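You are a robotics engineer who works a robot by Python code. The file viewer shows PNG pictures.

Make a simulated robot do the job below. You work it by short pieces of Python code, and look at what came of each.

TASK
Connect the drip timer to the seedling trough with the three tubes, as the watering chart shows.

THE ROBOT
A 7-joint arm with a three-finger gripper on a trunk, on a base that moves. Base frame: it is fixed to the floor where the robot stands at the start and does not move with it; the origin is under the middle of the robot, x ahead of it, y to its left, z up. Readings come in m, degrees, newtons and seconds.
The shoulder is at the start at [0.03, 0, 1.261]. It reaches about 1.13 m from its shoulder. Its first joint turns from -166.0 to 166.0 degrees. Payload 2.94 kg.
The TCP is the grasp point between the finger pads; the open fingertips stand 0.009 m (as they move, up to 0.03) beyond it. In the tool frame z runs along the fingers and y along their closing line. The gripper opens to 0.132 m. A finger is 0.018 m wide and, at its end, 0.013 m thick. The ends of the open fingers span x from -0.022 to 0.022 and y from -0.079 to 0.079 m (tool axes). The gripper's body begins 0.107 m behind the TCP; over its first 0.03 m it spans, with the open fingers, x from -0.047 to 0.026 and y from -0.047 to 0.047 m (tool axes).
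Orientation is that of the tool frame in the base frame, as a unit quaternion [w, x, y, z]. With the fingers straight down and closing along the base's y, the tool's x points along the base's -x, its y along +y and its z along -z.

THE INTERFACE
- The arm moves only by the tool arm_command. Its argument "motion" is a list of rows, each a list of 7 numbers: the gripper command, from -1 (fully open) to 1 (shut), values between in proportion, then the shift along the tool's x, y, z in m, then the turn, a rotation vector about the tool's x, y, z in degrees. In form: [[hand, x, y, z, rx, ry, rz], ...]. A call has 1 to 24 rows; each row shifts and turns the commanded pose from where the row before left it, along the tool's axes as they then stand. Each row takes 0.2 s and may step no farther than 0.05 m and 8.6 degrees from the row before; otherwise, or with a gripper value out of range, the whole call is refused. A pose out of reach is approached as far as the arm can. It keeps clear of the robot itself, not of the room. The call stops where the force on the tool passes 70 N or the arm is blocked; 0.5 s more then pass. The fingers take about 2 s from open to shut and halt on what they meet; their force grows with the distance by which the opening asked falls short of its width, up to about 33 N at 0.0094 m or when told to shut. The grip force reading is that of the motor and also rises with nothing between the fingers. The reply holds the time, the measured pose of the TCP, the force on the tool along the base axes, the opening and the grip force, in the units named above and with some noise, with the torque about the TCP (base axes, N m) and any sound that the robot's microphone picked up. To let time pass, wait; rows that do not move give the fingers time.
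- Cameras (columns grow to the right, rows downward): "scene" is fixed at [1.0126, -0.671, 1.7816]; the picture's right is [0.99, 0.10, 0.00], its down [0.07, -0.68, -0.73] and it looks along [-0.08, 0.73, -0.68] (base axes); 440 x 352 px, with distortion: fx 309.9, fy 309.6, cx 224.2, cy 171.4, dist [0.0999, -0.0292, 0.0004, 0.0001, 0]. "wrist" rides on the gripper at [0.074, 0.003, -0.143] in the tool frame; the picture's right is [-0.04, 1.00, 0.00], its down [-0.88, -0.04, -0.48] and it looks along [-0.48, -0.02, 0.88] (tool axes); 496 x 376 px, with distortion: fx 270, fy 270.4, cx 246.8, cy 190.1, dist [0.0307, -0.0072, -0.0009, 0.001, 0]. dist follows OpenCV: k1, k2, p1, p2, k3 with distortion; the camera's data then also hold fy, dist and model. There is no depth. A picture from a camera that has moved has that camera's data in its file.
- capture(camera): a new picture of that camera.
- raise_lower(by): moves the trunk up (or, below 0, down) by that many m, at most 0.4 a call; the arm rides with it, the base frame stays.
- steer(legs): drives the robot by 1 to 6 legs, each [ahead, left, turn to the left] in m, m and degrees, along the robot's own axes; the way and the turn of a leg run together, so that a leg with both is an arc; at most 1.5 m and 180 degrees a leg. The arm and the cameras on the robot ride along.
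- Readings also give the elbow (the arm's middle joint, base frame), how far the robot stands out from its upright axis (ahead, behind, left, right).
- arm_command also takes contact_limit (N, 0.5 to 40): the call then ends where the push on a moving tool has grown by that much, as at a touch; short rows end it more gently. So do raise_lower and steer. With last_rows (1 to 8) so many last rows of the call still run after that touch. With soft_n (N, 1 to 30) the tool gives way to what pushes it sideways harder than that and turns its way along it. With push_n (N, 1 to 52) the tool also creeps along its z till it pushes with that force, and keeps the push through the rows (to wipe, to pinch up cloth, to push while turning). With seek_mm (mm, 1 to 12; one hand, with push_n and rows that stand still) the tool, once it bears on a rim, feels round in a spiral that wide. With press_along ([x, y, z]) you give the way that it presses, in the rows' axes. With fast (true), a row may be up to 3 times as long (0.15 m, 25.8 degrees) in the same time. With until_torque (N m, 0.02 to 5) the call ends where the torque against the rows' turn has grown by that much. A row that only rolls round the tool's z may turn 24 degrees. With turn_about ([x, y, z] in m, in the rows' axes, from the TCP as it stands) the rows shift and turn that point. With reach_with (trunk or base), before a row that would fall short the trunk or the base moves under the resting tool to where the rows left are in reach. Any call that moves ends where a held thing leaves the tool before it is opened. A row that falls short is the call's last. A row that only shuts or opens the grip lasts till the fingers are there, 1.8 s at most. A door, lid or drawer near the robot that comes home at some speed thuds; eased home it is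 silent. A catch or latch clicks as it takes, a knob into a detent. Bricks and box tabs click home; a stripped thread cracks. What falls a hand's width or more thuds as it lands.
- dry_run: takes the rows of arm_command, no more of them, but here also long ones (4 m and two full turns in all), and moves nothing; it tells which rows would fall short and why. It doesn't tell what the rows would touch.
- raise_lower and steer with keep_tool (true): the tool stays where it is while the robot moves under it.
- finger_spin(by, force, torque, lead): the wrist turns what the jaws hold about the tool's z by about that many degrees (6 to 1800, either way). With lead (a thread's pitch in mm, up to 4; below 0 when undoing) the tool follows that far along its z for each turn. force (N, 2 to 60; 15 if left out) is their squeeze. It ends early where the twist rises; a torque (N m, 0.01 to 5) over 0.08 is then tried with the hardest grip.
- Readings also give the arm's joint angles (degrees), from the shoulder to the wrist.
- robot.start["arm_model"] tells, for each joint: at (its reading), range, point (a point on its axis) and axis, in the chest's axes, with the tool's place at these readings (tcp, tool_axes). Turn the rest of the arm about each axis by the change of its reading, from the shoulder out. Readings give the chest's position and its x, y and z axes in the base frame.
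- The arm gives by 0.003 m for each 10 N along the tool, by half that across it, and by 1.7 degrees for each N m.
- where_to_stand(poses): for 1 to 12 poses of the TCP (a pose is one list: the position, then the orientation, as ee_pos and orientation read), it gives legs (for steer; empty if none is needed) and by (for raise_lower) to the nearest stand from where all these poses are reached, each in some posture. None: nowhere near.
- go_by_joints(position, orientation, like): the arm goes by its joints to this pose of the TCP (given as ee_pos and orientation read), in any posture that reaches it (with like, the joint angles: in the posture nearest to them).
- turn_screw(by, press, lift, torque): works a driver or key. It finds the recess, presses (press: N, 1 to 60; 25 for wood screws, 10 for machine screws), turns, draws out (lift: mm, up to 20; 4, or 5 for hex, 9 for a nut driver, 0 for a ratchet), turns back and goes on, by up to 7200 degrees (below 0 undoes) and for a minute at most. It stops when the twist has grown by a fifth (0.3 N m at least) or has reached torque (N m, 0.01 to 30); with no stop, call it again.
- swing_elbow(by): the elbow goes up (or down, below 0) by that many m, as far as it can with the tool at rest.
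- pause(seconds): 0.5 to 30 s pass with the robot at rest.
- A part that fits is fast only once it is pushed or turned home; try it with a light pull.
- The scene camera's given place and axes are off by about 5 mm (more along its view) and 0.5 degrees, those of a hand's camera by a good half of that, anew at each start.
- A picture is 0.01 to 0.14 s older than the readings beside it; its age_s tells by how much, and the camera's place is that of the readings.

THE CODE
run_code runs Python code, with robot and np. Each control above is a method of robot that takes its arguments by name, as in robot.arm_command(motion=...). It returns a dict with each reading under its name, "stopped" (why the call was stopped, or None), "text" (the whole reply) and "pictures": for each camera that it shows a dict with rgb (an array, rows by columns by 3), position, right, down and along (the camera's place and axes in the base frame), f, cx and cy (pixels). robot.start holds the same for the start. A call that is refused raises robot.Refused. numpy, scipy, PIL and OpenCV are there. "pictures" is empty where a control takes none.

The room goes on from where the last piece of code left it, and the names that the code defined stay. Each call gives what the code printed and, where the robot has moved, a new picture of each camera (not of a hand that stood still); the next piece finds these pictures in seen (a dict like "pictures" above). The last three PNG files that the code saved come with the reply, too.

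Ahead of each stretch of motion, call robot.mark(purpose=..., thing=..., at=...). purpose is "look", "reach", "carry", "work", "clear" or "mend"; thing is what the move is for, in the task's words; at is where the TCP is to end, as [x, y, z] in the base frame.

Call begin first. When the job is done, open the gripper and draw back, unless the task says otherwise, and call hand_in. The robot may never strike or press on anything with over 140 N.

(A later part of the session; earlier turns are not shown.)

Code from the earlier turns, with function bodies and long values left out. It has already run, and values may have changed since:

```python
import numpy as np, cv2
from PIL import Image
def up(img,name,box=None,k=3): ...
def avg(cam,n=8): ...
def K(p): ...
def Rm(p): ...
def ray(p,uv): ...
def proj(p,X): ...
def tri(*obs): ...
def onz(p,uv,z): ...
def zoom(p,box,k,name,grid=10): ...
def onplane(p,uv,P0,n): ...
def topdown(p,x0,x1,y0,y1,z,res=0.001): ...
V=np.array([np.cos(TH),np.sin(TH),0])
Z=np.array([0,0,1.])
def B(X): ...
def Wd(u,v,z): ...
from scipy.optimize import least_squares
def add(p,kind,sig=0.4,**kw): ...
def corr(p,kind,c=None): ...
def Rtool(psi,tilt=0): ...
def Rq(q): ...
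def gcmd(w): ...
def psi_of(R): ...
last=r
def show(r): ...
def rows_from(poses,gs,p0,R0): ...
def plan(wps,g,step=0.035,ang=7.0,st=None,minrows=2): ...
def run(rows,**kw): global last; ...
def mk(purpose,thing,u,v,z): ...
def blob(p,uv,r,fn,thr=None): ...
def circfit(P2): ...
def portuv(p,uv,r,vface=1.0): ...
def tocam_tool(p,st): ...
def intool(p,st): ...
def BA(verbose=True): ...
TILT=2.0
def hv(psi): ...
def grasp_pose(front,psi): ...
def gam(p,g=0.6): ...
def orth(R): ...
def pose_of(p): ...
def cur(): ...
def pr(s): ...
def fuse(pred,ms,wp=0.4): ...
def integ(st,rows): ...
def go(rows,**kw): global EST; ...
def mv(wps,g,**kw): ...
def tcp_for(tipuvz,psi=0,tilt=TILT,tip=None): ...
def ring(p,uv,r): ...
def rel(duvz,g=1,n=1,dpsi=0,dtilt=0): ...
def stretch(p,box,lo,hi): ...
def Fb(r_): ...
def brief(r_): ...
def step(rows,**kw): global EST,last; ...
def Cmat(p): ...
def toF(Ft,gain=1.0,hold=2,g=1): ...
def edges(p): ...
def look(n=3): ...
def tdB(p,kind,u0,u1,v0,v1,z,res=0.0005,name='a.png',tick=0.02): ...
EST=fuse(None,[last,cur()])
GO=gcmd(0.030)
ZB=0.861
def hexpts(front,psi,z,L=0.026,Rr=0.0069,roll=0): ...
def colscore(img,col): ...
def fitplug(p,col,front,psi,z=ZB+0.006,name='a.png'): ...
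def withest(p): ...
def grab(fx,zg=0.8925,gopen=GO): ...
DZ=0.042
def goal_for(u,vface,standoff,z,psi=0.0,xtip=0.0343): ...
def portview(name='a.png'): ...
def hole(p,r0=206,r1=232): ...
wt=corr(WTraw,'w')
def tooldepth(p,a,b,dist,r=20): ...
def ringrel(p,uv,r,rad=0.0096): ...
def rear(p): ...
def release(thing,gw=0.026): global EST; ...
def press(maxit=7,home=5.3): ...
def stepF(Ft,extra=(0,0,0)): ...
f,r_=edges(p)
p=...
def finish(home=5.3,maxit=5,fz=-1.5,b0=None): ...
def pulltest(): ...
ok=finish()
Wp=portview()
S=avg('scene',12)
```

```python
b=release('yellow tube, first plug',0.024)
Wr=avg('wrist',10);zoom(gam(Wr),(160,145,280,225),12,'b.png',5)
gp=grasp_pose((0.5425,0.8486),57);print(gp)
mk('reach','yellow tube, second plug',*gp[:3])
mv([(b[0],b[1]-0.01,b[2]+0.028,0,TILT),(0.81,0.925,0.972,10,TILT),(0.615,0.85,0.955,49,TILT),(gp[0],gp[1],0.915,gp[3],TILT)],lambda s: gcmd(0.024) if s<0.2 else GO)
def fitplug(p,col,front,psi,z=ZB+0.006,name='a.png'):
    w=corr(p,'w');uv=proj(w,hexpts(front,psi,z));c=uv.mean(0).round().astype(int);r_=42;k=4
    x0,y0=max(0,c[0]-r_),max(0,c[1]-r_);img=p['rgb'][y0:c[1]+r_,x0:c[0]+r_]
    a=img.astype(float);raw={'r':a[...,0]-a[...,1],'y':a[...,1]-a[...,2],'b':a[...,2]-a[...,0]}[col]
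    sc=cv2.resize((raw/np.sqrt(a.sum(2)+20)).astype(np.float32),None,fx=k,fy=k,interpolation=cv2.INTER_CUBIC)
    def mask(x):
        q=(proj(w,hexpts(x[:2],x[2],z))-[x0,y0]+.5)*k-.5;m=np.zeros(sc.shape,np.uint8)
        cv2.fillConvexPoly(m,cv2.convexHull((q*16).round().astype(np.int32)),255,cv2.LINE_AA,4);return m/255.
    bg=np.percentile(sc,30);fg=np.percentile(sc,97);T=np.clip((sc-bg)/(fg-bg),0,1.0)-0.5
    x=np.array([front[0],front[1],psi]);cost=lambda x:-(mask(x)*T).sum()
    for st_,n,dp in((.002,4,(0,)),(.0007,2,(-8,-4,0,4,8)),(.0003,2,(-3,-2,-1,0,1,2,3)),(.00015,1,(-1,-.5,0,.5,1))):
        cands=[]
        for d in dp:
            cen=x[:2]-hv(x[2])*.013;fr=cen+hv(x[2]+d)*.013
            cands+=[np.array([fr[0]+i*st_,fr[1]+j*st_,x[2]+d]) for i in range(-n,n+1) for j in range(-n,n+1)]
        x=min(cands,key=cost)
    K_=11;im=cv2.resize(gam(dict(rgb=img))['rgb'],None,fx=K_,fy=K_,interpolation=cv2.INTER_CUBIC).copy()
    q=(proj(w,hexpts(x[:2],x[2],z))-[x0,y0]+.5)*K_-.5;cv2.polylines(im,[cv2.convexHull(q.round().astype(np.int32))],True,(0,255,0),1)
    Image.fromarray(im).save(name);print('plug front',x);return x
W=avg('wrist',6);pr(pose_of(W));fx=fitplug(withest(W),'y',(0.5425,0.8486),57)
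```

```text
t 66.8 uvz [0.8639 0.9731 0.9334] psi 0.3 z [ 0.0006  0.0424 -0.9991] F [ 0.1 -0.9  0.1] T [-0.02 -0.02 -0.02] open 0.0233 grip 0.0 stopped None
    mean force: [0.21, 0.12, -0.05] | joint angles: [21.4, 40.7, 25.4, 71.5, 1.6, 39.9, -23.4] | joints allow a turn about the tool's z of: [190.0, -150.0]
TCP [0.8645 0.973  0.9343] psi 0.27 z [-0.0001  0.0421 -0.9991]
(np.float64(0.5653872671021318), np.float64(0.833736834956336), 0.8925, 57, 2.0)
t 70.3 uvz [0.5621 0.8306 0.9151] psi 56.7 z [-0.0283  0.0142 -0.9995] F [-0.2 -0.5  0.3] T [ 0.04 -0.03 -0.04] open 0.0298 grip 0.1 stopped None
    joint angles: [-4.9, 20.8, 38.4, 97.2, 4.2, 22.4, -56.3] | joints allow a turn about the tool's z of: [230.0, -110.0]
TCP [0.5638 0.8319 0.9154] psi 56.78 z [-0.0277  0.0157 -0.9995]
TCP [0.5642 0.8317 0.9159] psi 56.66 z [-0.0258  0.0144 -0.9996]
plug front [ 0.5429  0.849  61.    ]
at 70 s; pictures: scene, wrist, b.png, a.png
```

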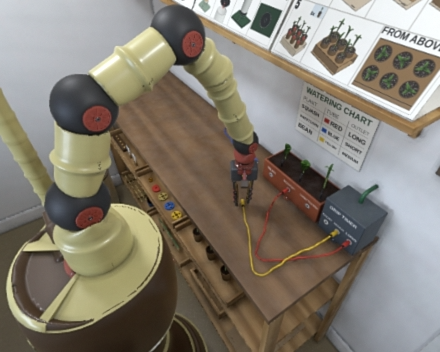

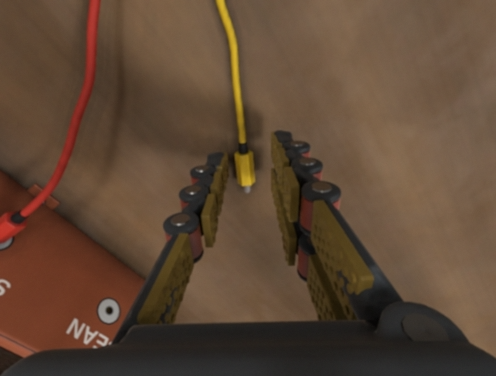

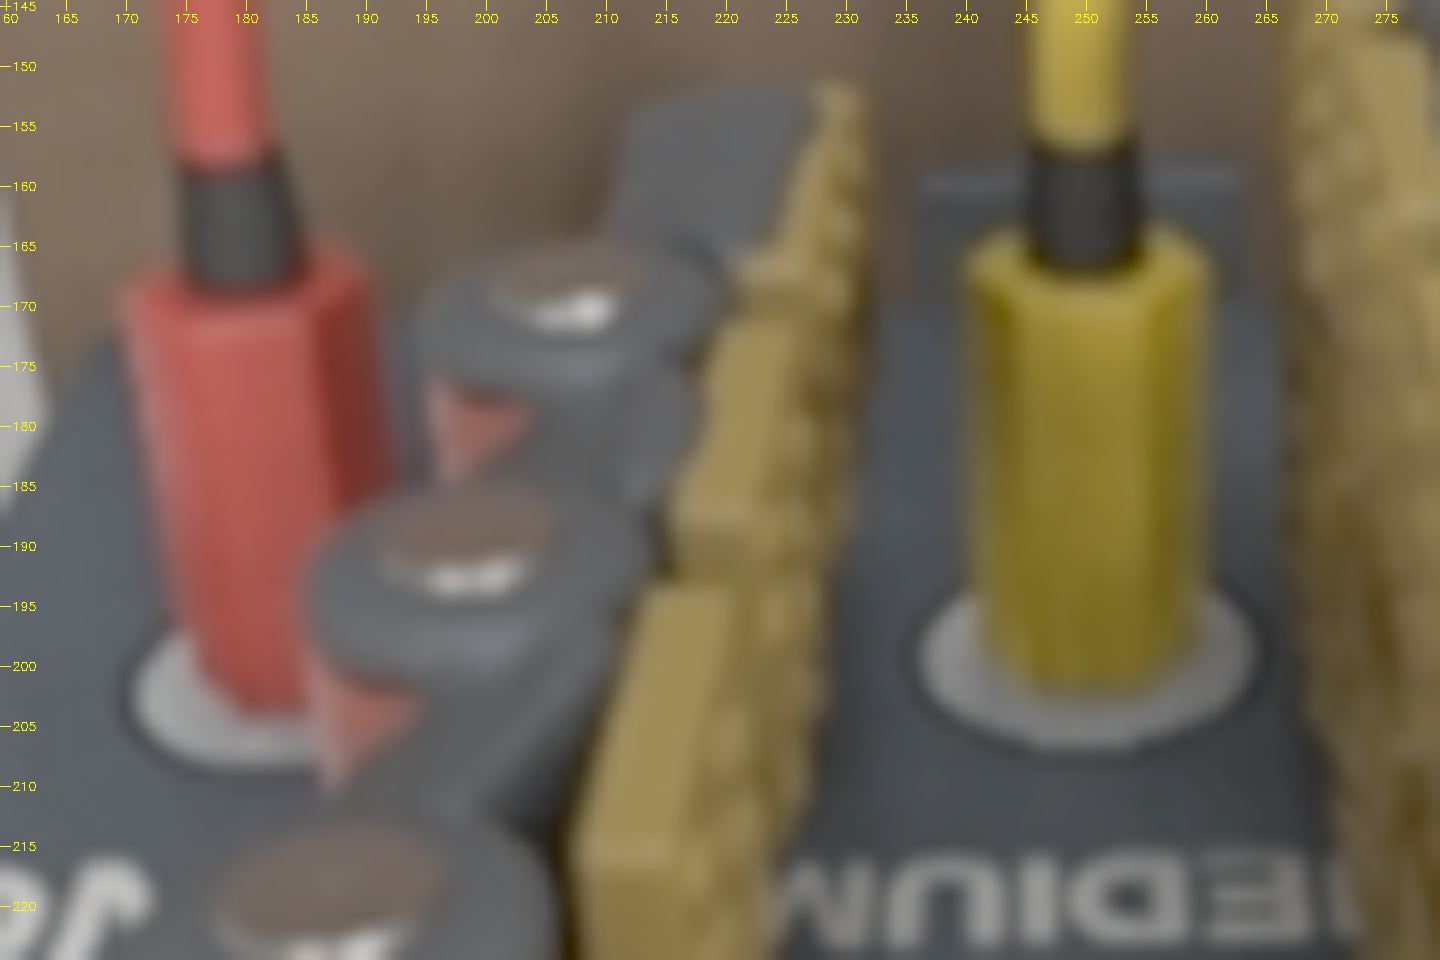

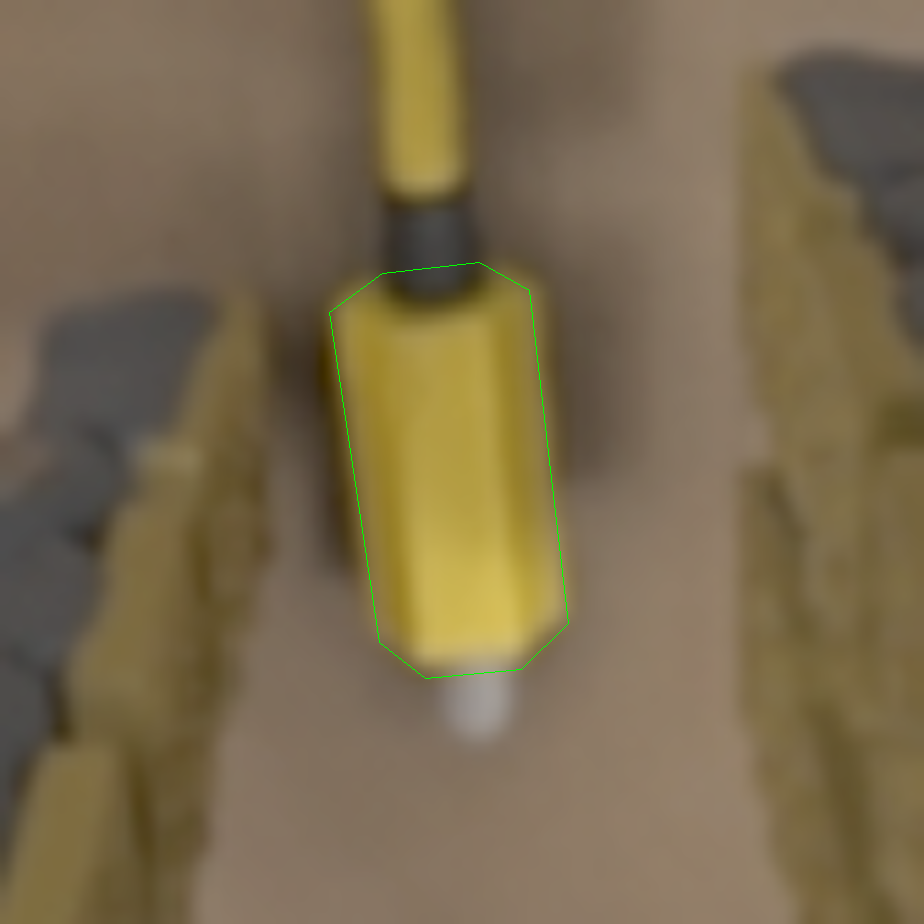

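```python
fx[2]=59.7
Wg=grab(fx,zg=0.8922)
zoom(gam(Wg),(215,135,285,220),12,'b.png',5)
f=edges(Wg)[0];print(f,rear(Wg))
if 0.013<last['opening']<0.0145 and 201<f<208:
    zgrasp=EST['ee_pos'][2]
    goal=goal_for(0.5297,1.002,0.008,zgrasp+DZ+0.0003,psi=0.0);print(goal)
    mk('carry','yellow tube, second plug, to the BEAN port',goal[0],goal[1]+0.017,goal[2])
    b=B(EST['ee_pos'])
    mv([(b[0]-0.003,b[1]+0.007,0.915,55,TILT),(0.538,0.89,0.937,17,TILT),(goal[0],0.935,goal[2],0,TILT),goal],1,step=0.028,ang=7.5)
    Wp=portview();print(hole(Wp),edges(Wp),rear(Wp))
```

```text
t 72.2 uvz [0.5653 0.8337 0.8945] psi 59.5 z [-0.0296  0.0194 -0.9994] F [-0.1  0.7  1. ] T [0.   0.   0.02] open 0.0132 grip 32.8 stopped None
    mean force: [0.12, 0.04, -0.16] | joint angles: [-4.5, 23.1, 39.4, 95.7, 4.6, 20.5, -59.9] | joints allow a turn about the tool's z of: [230.0, -110.0]
TCP [0.5662 0.8343 0.894 ] psi 59.57 z [-0.0285  0.0179 -0.9994]
(201.14, 207.63)
201.14 166.67
(0.5297, 0.9588, np.float64(0.9363047567974374), 0.0, 2.0)
t 74.9 uvz [0.5307 0.9569 0.934 ] psi 0.2 z [-0.0033  0.0374 -0.9993] F [ 0.4  0.  -0.6] T [-0.02 -0.02  0.02] open 0.0132 grip 32.3 stopped None
    joint angles: [-7.7, 32.9, 30.1, 80.6, 0.0, 34.0, 6.7] | joints allow a turn about the tool's z of: [160.0, -180.0]
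TCP [0.5308 0.958  0.9347] psi 0.15 z [-0.0028  0.0357 -0.9994]
(np.float64(252.3289477020851), np.float64(218.84461042517188)) (201.85, 216.71) 166.56
at 75 s; pictures: scene, wrist, b.png, a.png
```

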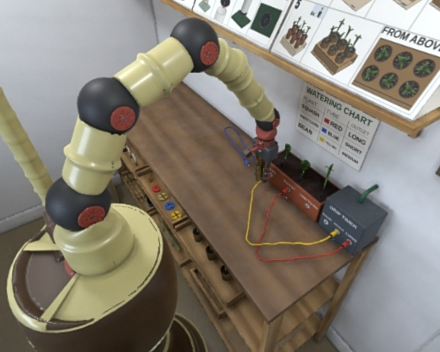

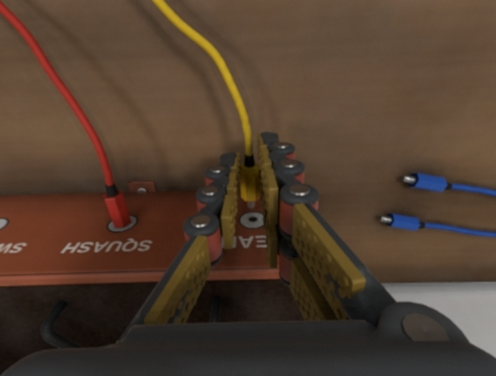

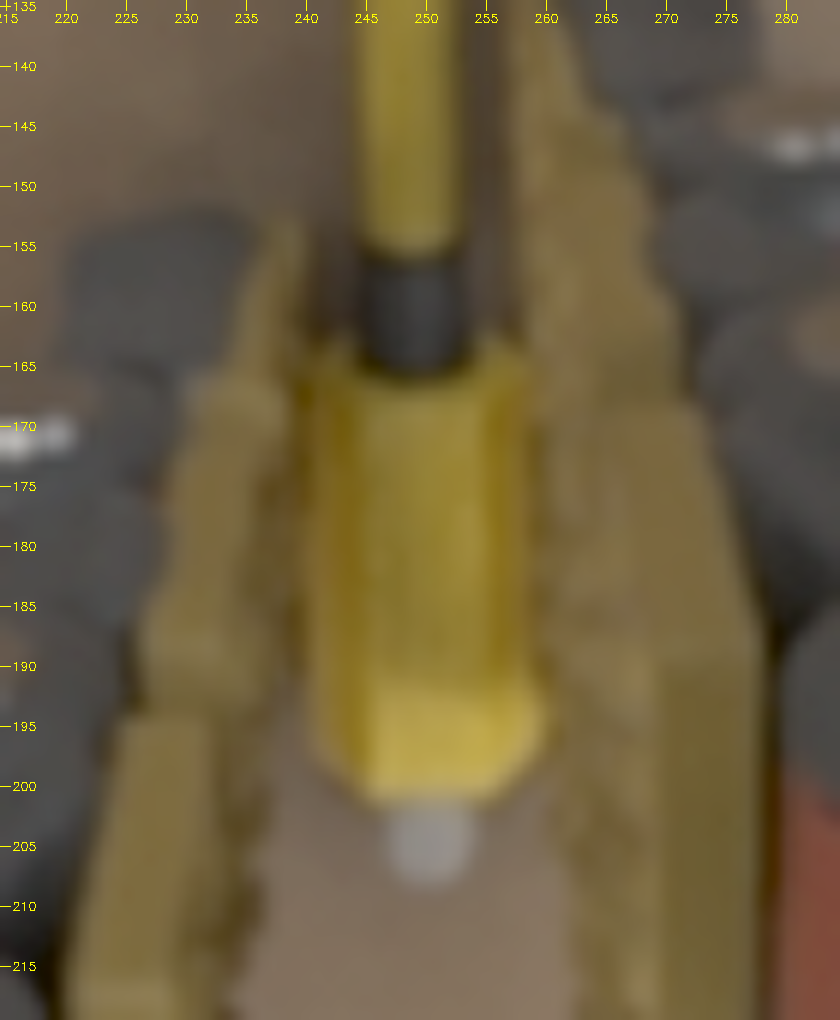

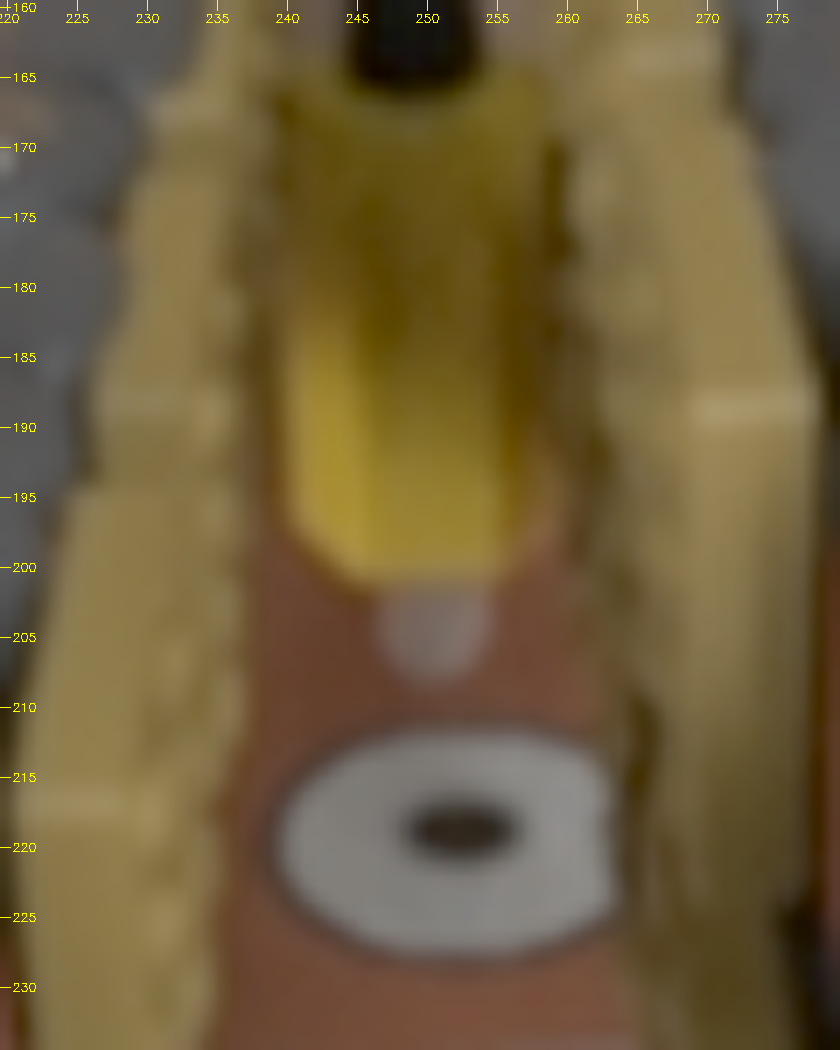

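```python
def ringc(p,uv,r=20,vface=1.0,rad=0.0098):
    """centre pixel of a partly hidden ring, from its visible outer edge"""
    w=corr(p,'w');k=8;x,y=int(round(uv[0])),int(round(uv[1]));x0=max(0,x-r);y0=max(0,y-r);a=p['rgb'][y0:y+r+1,x0:x+r+1].astype(np.float32)
    g=cv2.resize(a.min(2),None,fx=k,fy=k,interpolation=cv2.INTER_CUBIC);thr=(np.percentile(g,93)+np.percentile(g,30))/2
    cs,_=cv2.findContours((g>thr).astype(np.uint8),cv2.RETR_EXTERNAL,cv2.CHAIN_APPROX_NONE)
    pts=np.vstack([(c[:,0]+.5)/k-.5+[x0,y0] for c in cs if len(c)>60])[::3]
    Q=np.array([B(onplane(w,q,vface*V,V)) for q in pts])[:,[0,2]];c0=B(onplane(w,uv,vface*V,V))[[0,2]]
    x_=np.r_[c0,rad]
    for tol in(.002,.001,.0005,.0004):
        m=np.abs(np.linalg.norm(Q-x_[:2],axis=1)-x_[2])<tol
        x_=least_squares(lambda y:np.r_[np.linalg.norm(Q[m]-y[:2],axis=1)-y[2],(y[2]-rad)*1.0],x_,loss='soft_l1',f_scale=.0002,x_scale=.001).x
    return proj(w,Wd(x_[0],vface,x_[1]))[0],x_[2],m.mean()
def depth2(p,a,b,dist):
    ra,rb=ringc(p,a),ringc(p,b);print(ra,rb)
    R=pose_of(p)['R'];up_=R.T@Z
    from scipy.optimize import brentq
    h=brentq(lambda h:np.linalg.norm(onplane(wt,ra[0],-h*up_,up_)-onplane(wt,rb[0],-h*up_,up_))-dist,0,0.06)
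    return B(R@onplane(wt,ra[0],-h*up_,up_)),B(R@onplane(wt,rb[0],-h*up_,up_))
print(depth2(Wp,(252.2,219.5),(121,224),0.09975))
pr(pose_of(Wg));pr(pose_of(Wp))
zoom(gam(Wp),(95,170,165,245),12,'b.png',5)
WpBean=Wp
```

```text
(array([252.8254, 219.405 ]), np.float64(0.009437146496750334), np.float64(0.3105022831050228)) (array([121.8037, 222.8463]), np.float64(0.00944025287359134), np.float64(0.2511013215859031))
(array([-0.0015,  0.0454, -0.0244]), array([ 0.0982,  0.0447, -0.0244]))
TCP [0.567  0.8341 0.8951] psi 59.56 z [-0.0261  0.0165 -0.9995]
TCP [0.5318 0.9584 0.9339] psi 0.19 z [-0.0046  0.0347 -0.9994]
at 75 s; pictures: b.png
```

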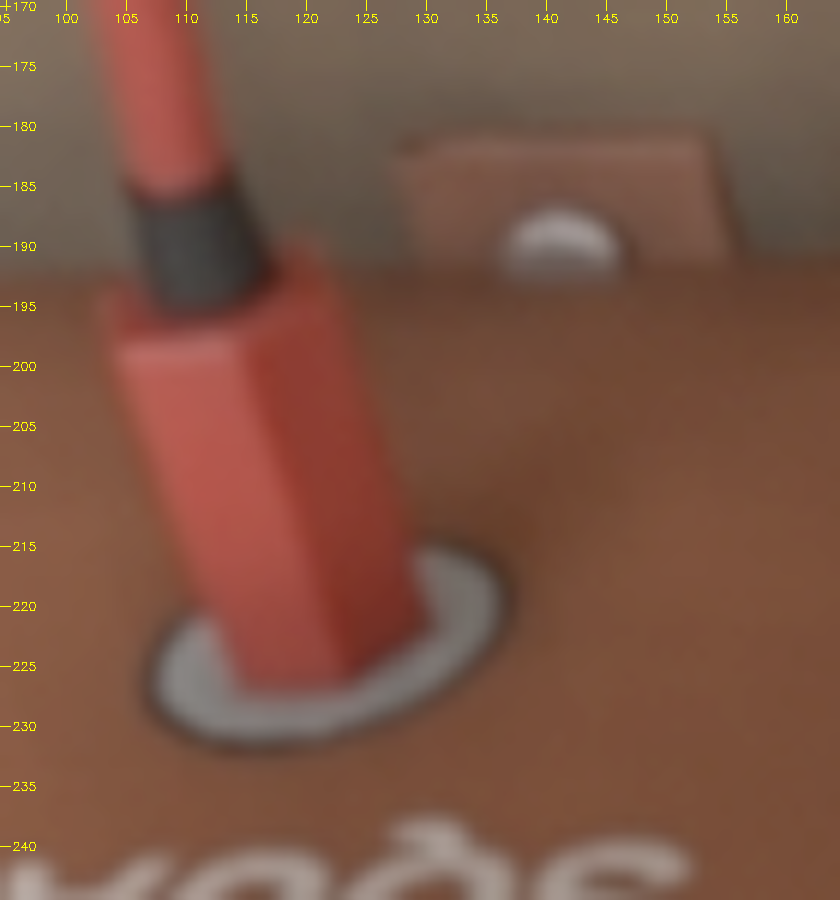

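```python
mk('work','yellow tube, second plug, into the BEAN port',0.5297,0.977,0.937)
go(rel((-0.0011,0.004,0.003))+rel((0,0.012,0),n=4),contact_limit=4)
Wp=portview();f,r_=edges(Wp);print(f,rear(Wp),r_-f)
```

```text
t 76.5 uvz [0.5284 0.9682 0.9373] psi 0.2 z [-0.0002  0.0341 -0.9994] F [ 0.6  0.7 -0.7] T [ 0.05  0.01 -0.01] open 0.0132 grip 32.8 stopped stopped in row 5: the force on the tool changed by as much as was asked; the commanded pose now lies on the row's line, as far along as the tool got
    joint angles: [-7.8, 34.1, 29.2, 78.8, -0.2, 35.7, 7.1] | joints allow a turn about the tool's z of: [160.0, -180.0] | stopped in row 5: the force on the tool changed by as much as was asked; the commanded pose now lies on the row's line, as far along as the tool got
TCP [0.5287 0.969  0.9377] psi 0.24 z [-0.0016  0.0329 -0.9995]
201.11 166.26 9.98999999999998
at 77 s; pictures: scene, wrist, a.png
```

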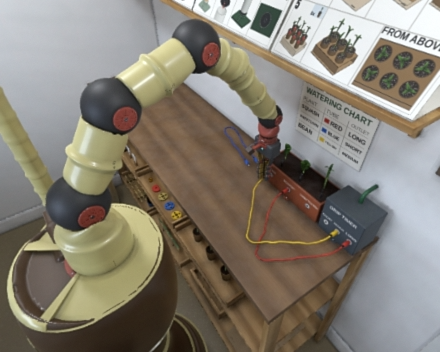

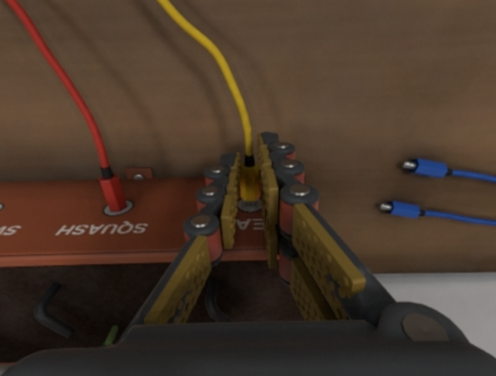

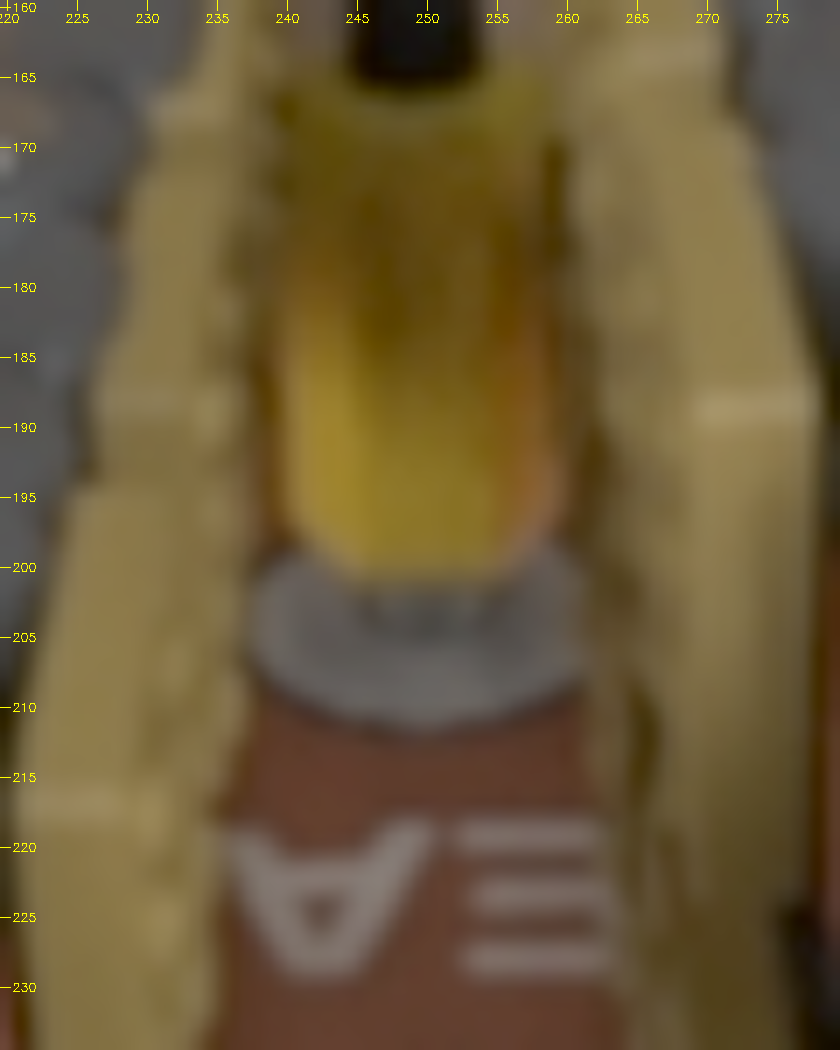

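```python
b0=rear(Wp)
p=stepF((0,-12,1.0))
ok=finish(home=4.8,fz=0.5,b0=b0) if rear(p)>b0-1.5 else False
print(ok);Wp=portview('b.png')
if ok: print(pulltest())
Wp=portview()
zoom(gam(Wp),(370,140,496,235),10,'c.png',10)
```

```text
t 77.2 [0.5297 0.9701 0.939 ] F [ 1.5 -7.  -0.5] T [-0.22 -0.03 -0.01] 0.0132 []
   front 200.66 rear 166.69 diff 8.01
t 77.6 [0.5284 0.9719 0.939 ] F [  0.8 -10.6  -0.6] T [-0.31 -0.02 -0.02] 0.0132 []
   front 200.74 rear 166.57 diff 6.67
t 78.3 [0.5272 0.9748 0.9398] F [ -1.2 -10.   -1.3] T [-0.32  0.06  0.07] 0.0132 []
   front 200.0 rear 166.49 diff 4.13
t 78.8 [0.5296 0.9779 0.9414] F [  0.4 -15.6  -1.1] T [-0.47 -0.04  0.01] 0.0132 []
   front 199.13 rear 166.4 diff 2.47
True
t 79.4 [0.5297 0.9765 0.9396] F [ 0.7 -3.1  2.1] T [-0.   -0.04 -0.01] 0.0132 []
t 80.1 [0.5283 0.9759 0.9382] F [-0.5  3.9  2.1] T [0.13 0.02 0.02] 0.0132 []
   front 199.74 ring 203.28 was 201.57 diff 3.54
False
at 80 s; pictures: scene, wrist, b.png, a.png, c.png
```

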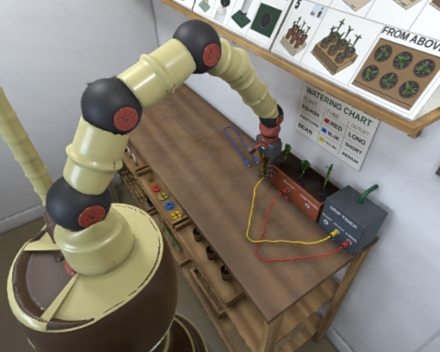

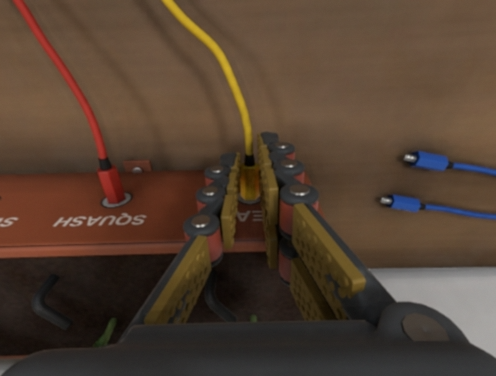

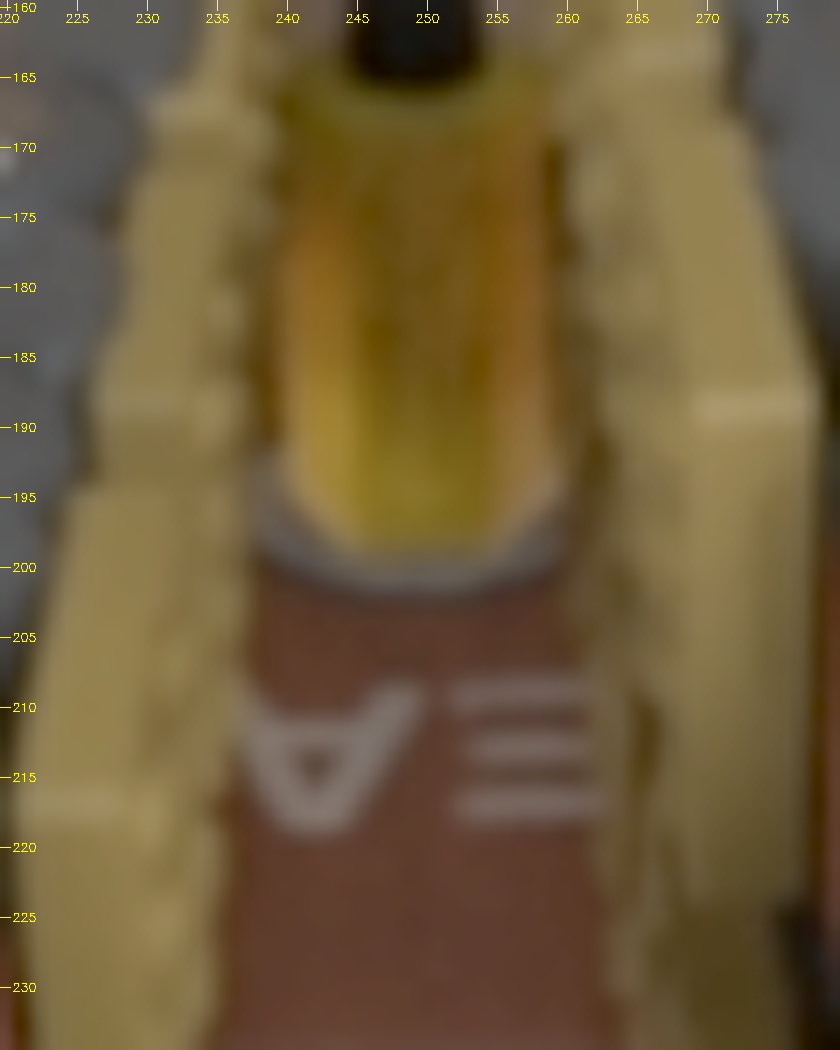

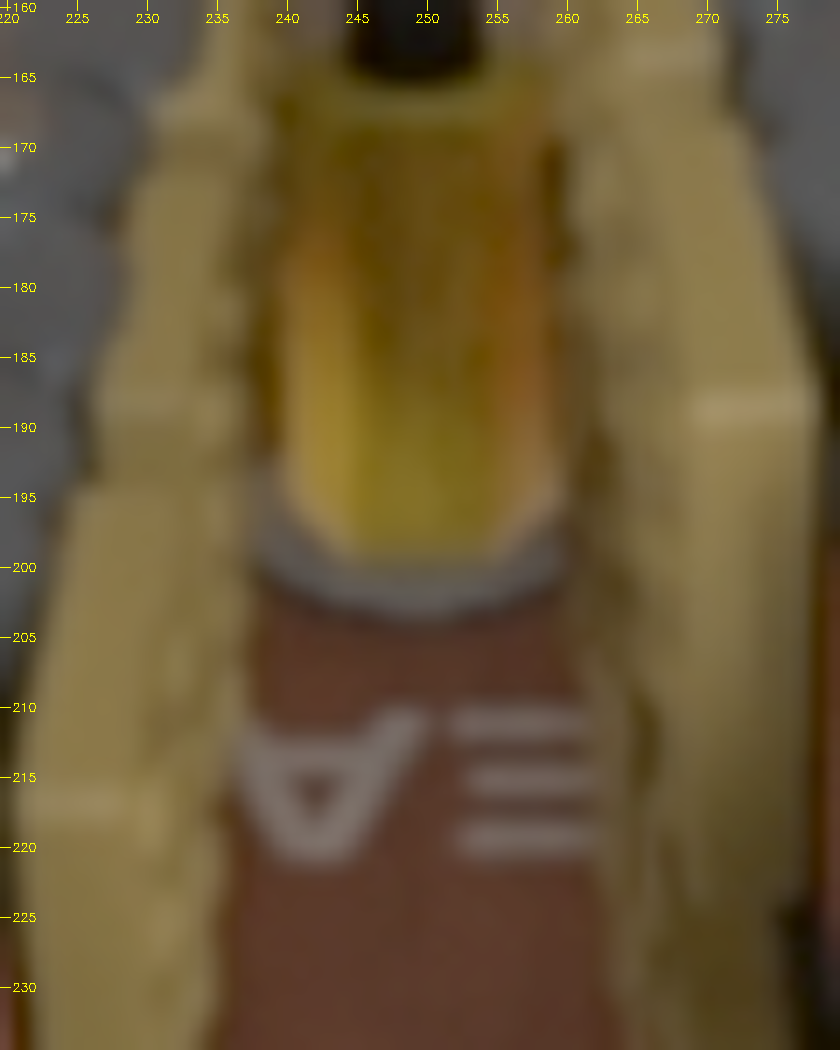

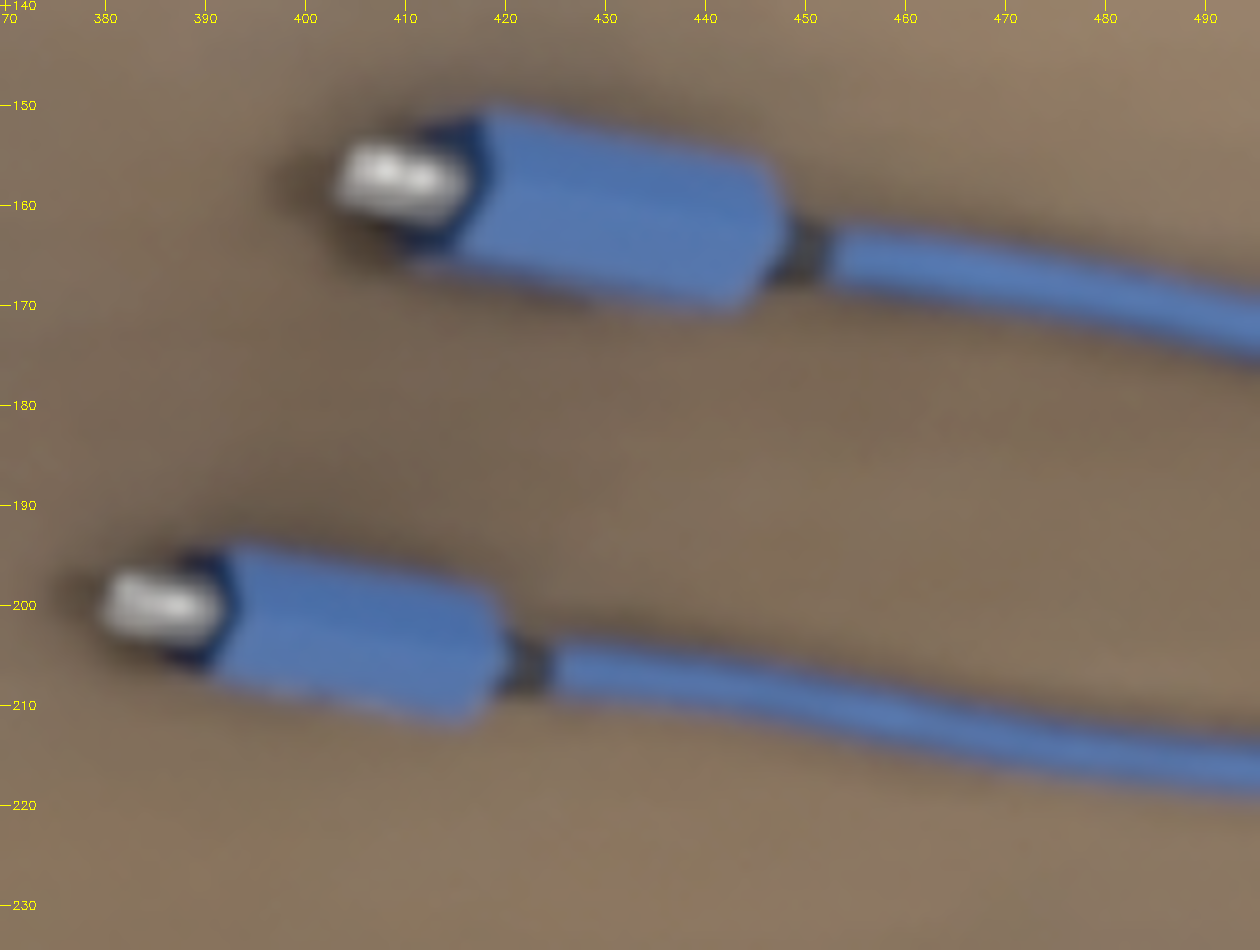

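```python
fa=fitplug(Wp,'b',(0.385,0.998),-104,name='a.png')
fb=fitplug(Wp,'b',(0.395,1.040),-104,name='b.png')
S=avg('scene',12)
tdB(S,'s',0.08,0.98,0.6,1.16,0.867,res=0.0006,tick=0.04,name='c.png')
```

```text
plug front [   0.3892    0.9964 -104.    ]
plug front [   0.3991    1.0386 -104.5   ]
at 80 s; pictures: a.png, b.png, c.png
```

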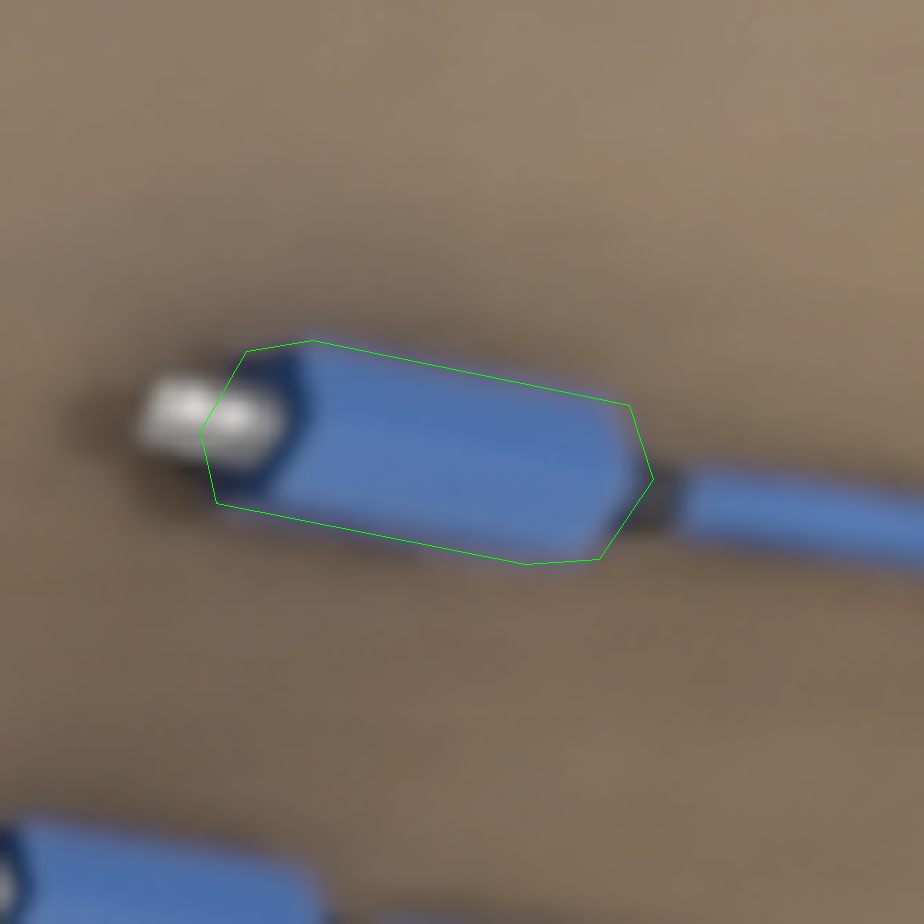

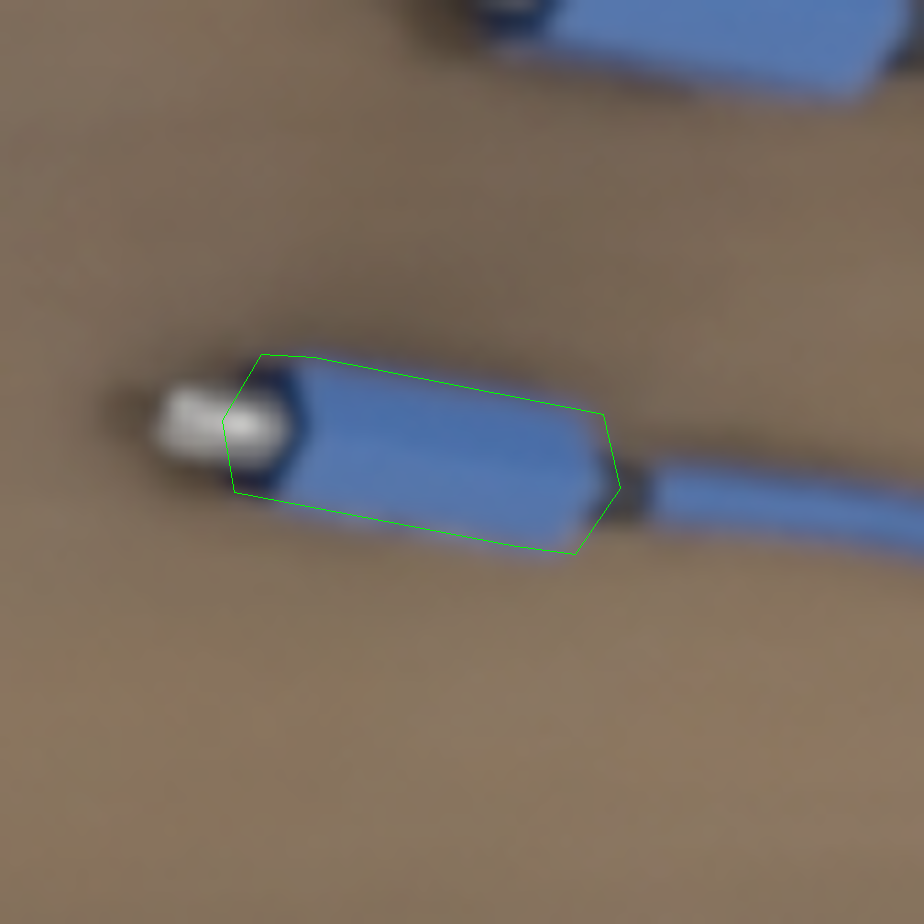

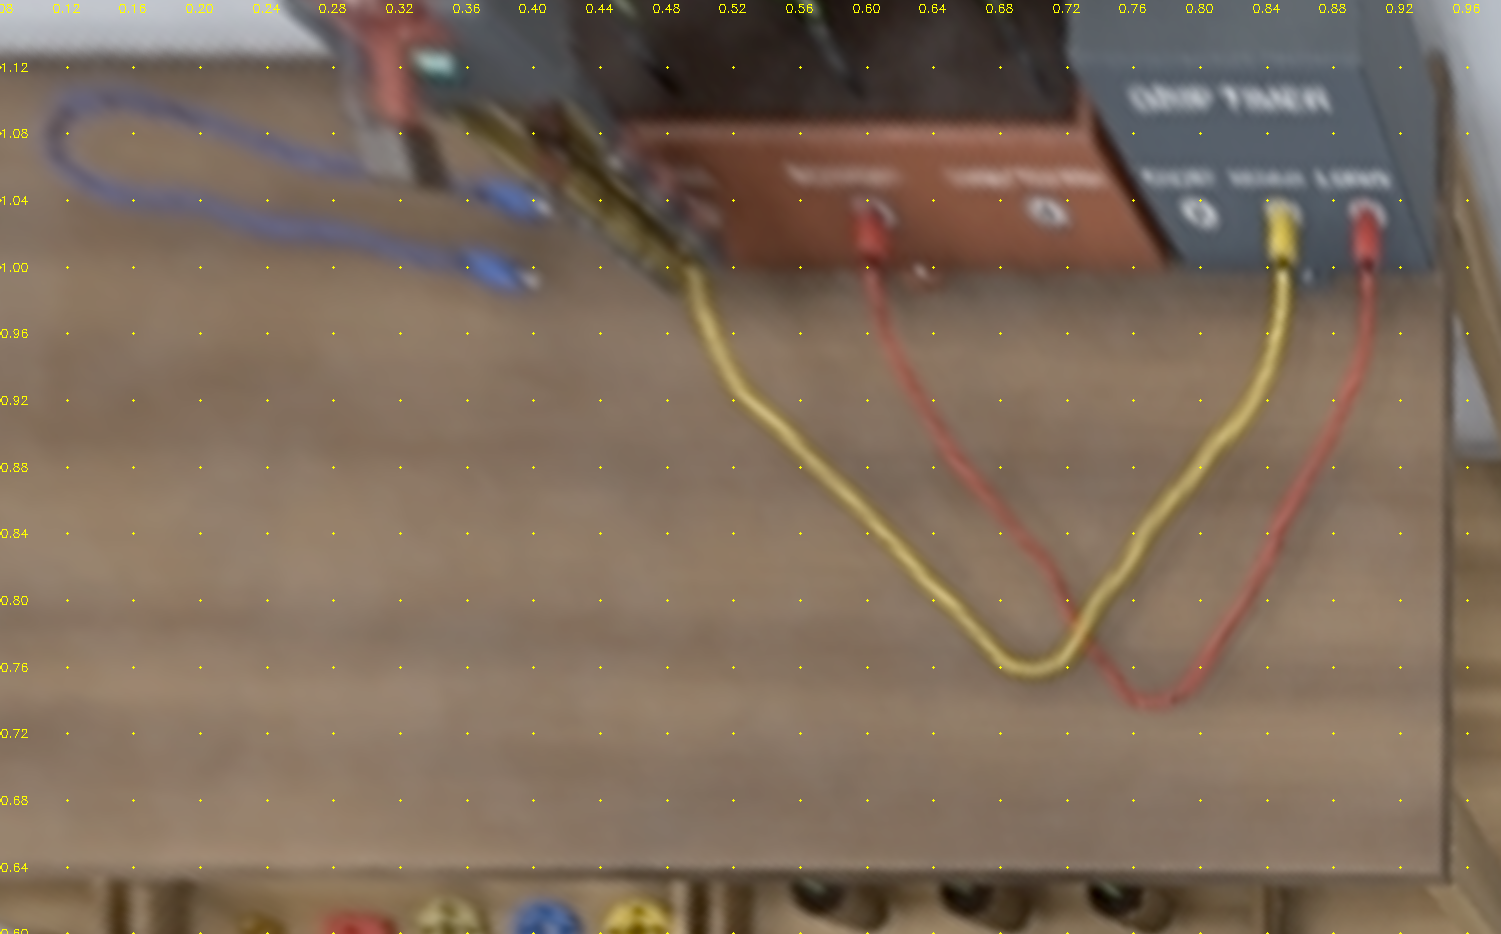

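```python
b=release('yellow tube, second plug',0.024)
gp=grasp_pose(fa[:2],-104);print(gp)
mk('reach','blue tube, first plug',*gp[:3])
rows=plan([(b[0],b[1]-0.012,b[2]+0.027,0,TILT),(0.475,0.945,0.975,-25,TILT),(0.39,0.98,0.955,-80,TILT),(gp[0],gp[1],0.915,gp[3],TILT)],lambda s: gcmd(0.024) if s<0.2 else GO,st=EST,ang=7.5)
print(len(rows),robot.dry_run(motion=rows)['text'])
go(rows)
W=avg('wrist',6);pr(pose_of(W));fx=fitplug(withest(W),'b',fa[:2],-104)
zoom(gam(W),(250,200,420,330),8,'b.png',10)
```

```text
t 81.0 uvz [0.5293 0.973  0.9387] psi 0.4 z [-0.0061  0.0299 -0.9995] F [-0.1  0.2  0.2] T [ 0.04 -0.02  0.01] open 0.0239 grip 0.0 stopped None
    mean force: [1.11, 1.25, 0.52] | joint angles: [-7.5, 34.6, 28.9, 78.1, 0.4, 36.3, 6.3] | joints allow a turn about the tool's z of: [160.0, -180.0]
TCP [0.5293 0.9729 0.9377] psi 0.35 z [-0.006   0.0299 -0.9995]
(np.float64(0.36267069059757345), np.float64(1.0030020333299738), 0.8925, -104, 2.0)
16 every row is in reach
t 84.7 uvz [0.3613 1.0051 0.9143] psi -104.0 z [ 0.0341 -0.008  -0.9994] F [ 0.   0.4 -0.2] T [-0.04  0.    0.05] open 0.03 grip 0.1 stopped None
    joint angles: [-21.3, 47.6, 23.6, 62.6, -2.3, 46.8, 126.4] | joints allow a turn about the tool's z of: [40.0, -290.0]
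TCP [0.3618 1.004  0.9149] psi -104.00 z [ 0.0337 -0.0075 -0.9994]
TCP [0.3615 1.0039 0.9154] psi -104.01 z [ 0.0333 -0.0063 -0.9994]
plug front [   0.3891    0.9976 -104.5   ]
at 85 s; pictures: scene, wrist, a.png, b.png
```

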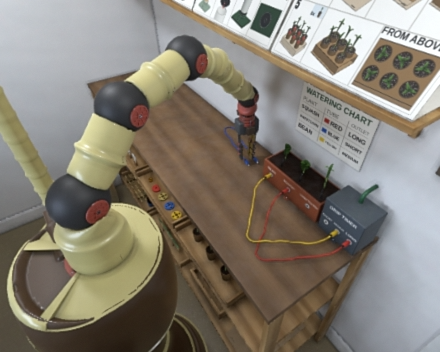

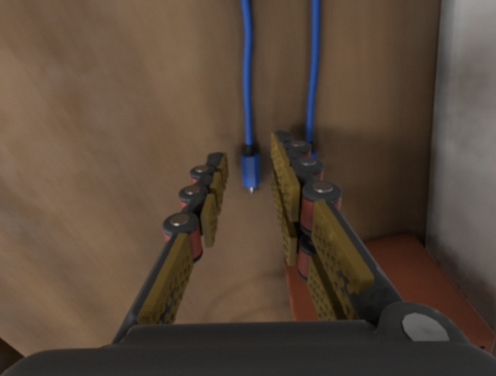

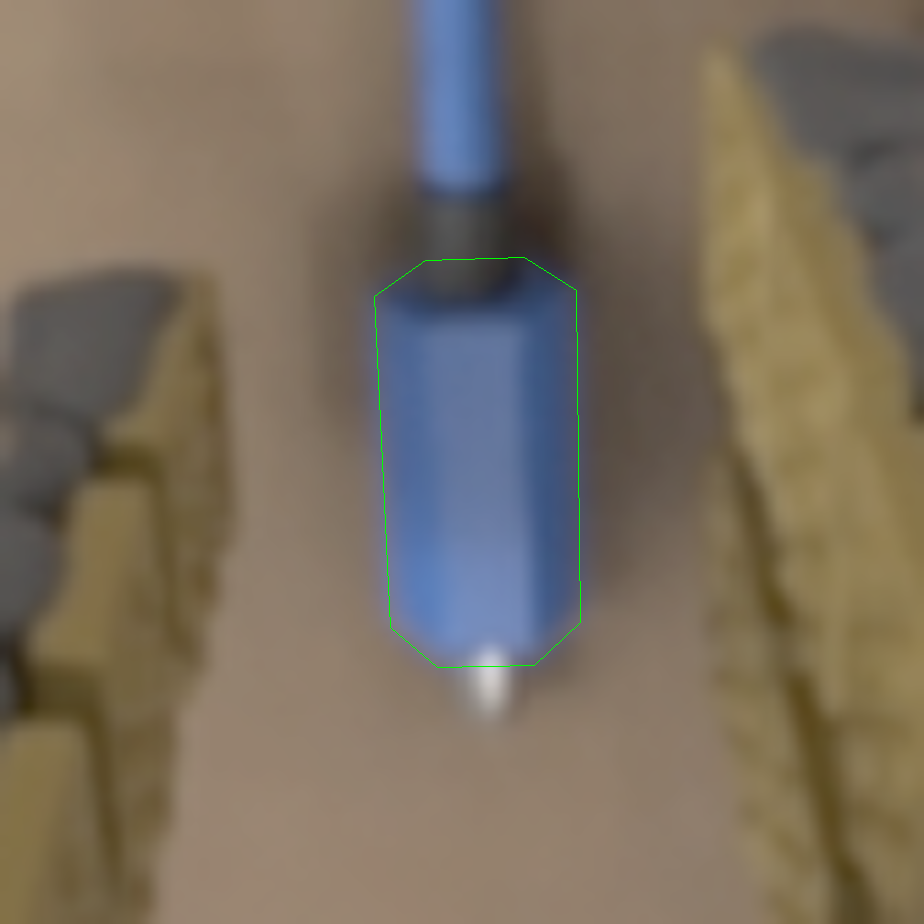

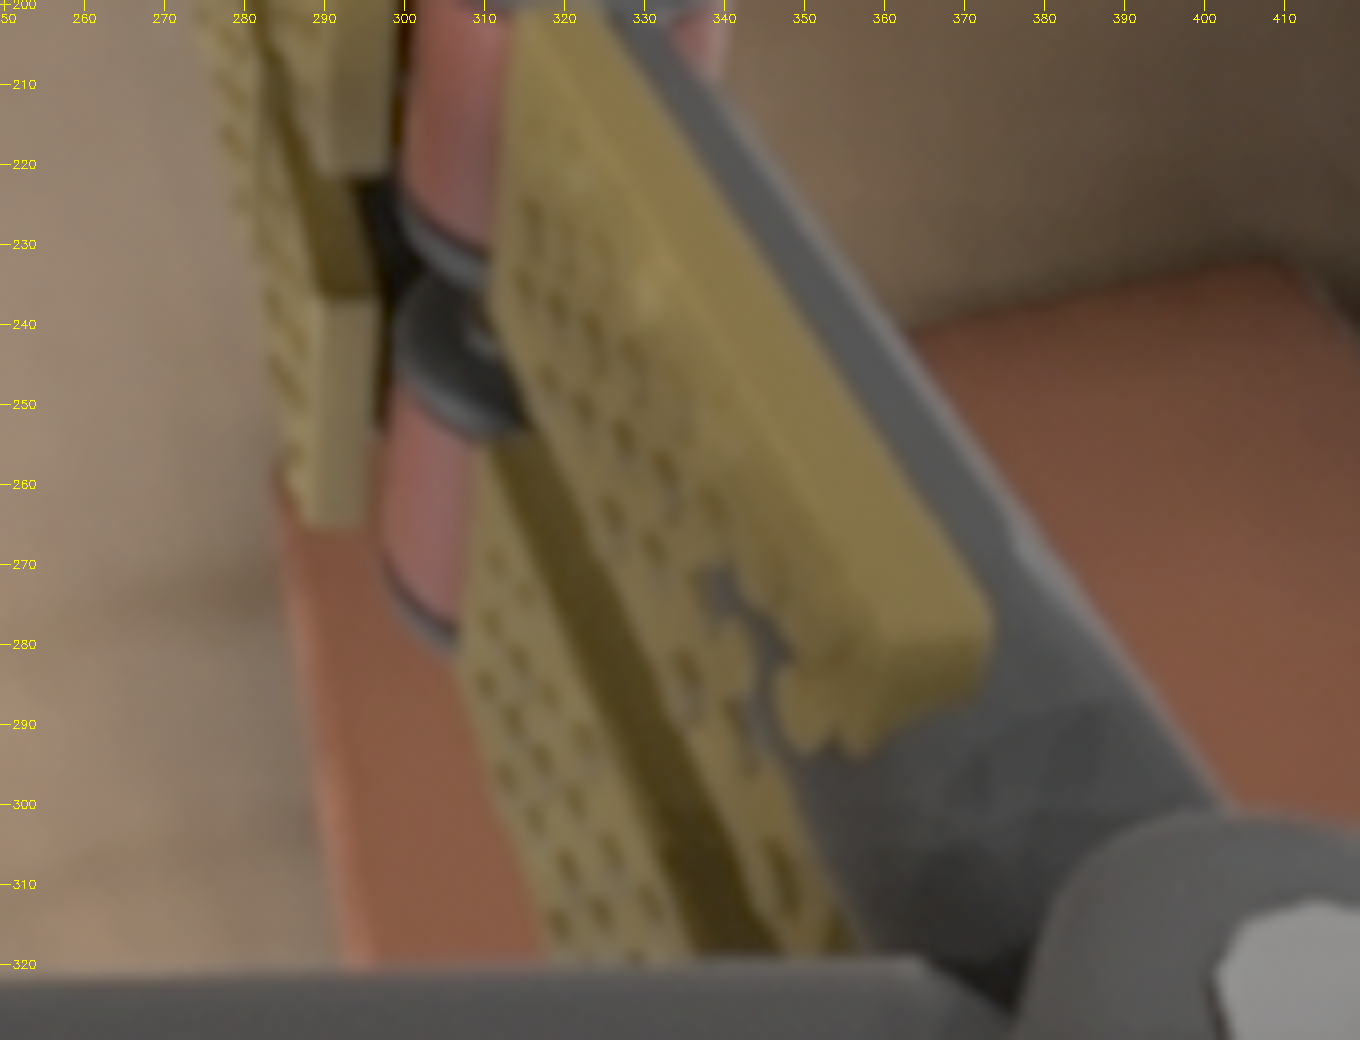

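```python
fx[2]=-104.0
Wg=grab(fx,zg=0.8915);pr(pose_of(Wg));print(rear(Wg))
```

```text
t 86.9 uvz [0.3627 1.0021 0.8905] psi -104.0 z [ 0.0372 -0.0112 -0.9992] F [ 0.5 -0.4  0.9] T [ 0.02  0.02 -0.01] open 0.014 grip 32.2 stopped None
    mean force: [-0.05, 0.05, 0.07] | joint angles: [-21.3, 49.7, 24.0, 61.6, -2.5, 45.7, 126.5] | joints allow a turn about the tool's z of: [40.0, -290.0]
TCP [0.363  1.003  0.8915] psi -104.02 z [ 0.0359 -0.0094 -0.9993]
(202.65, 204.57)
TCP [0.3636 1.0027 0.8926] psi -104.05 z [ 0.0364 -0.0083 -0.9993]
168.68
at 87 s; pictures: scene, wrist, a.png
```

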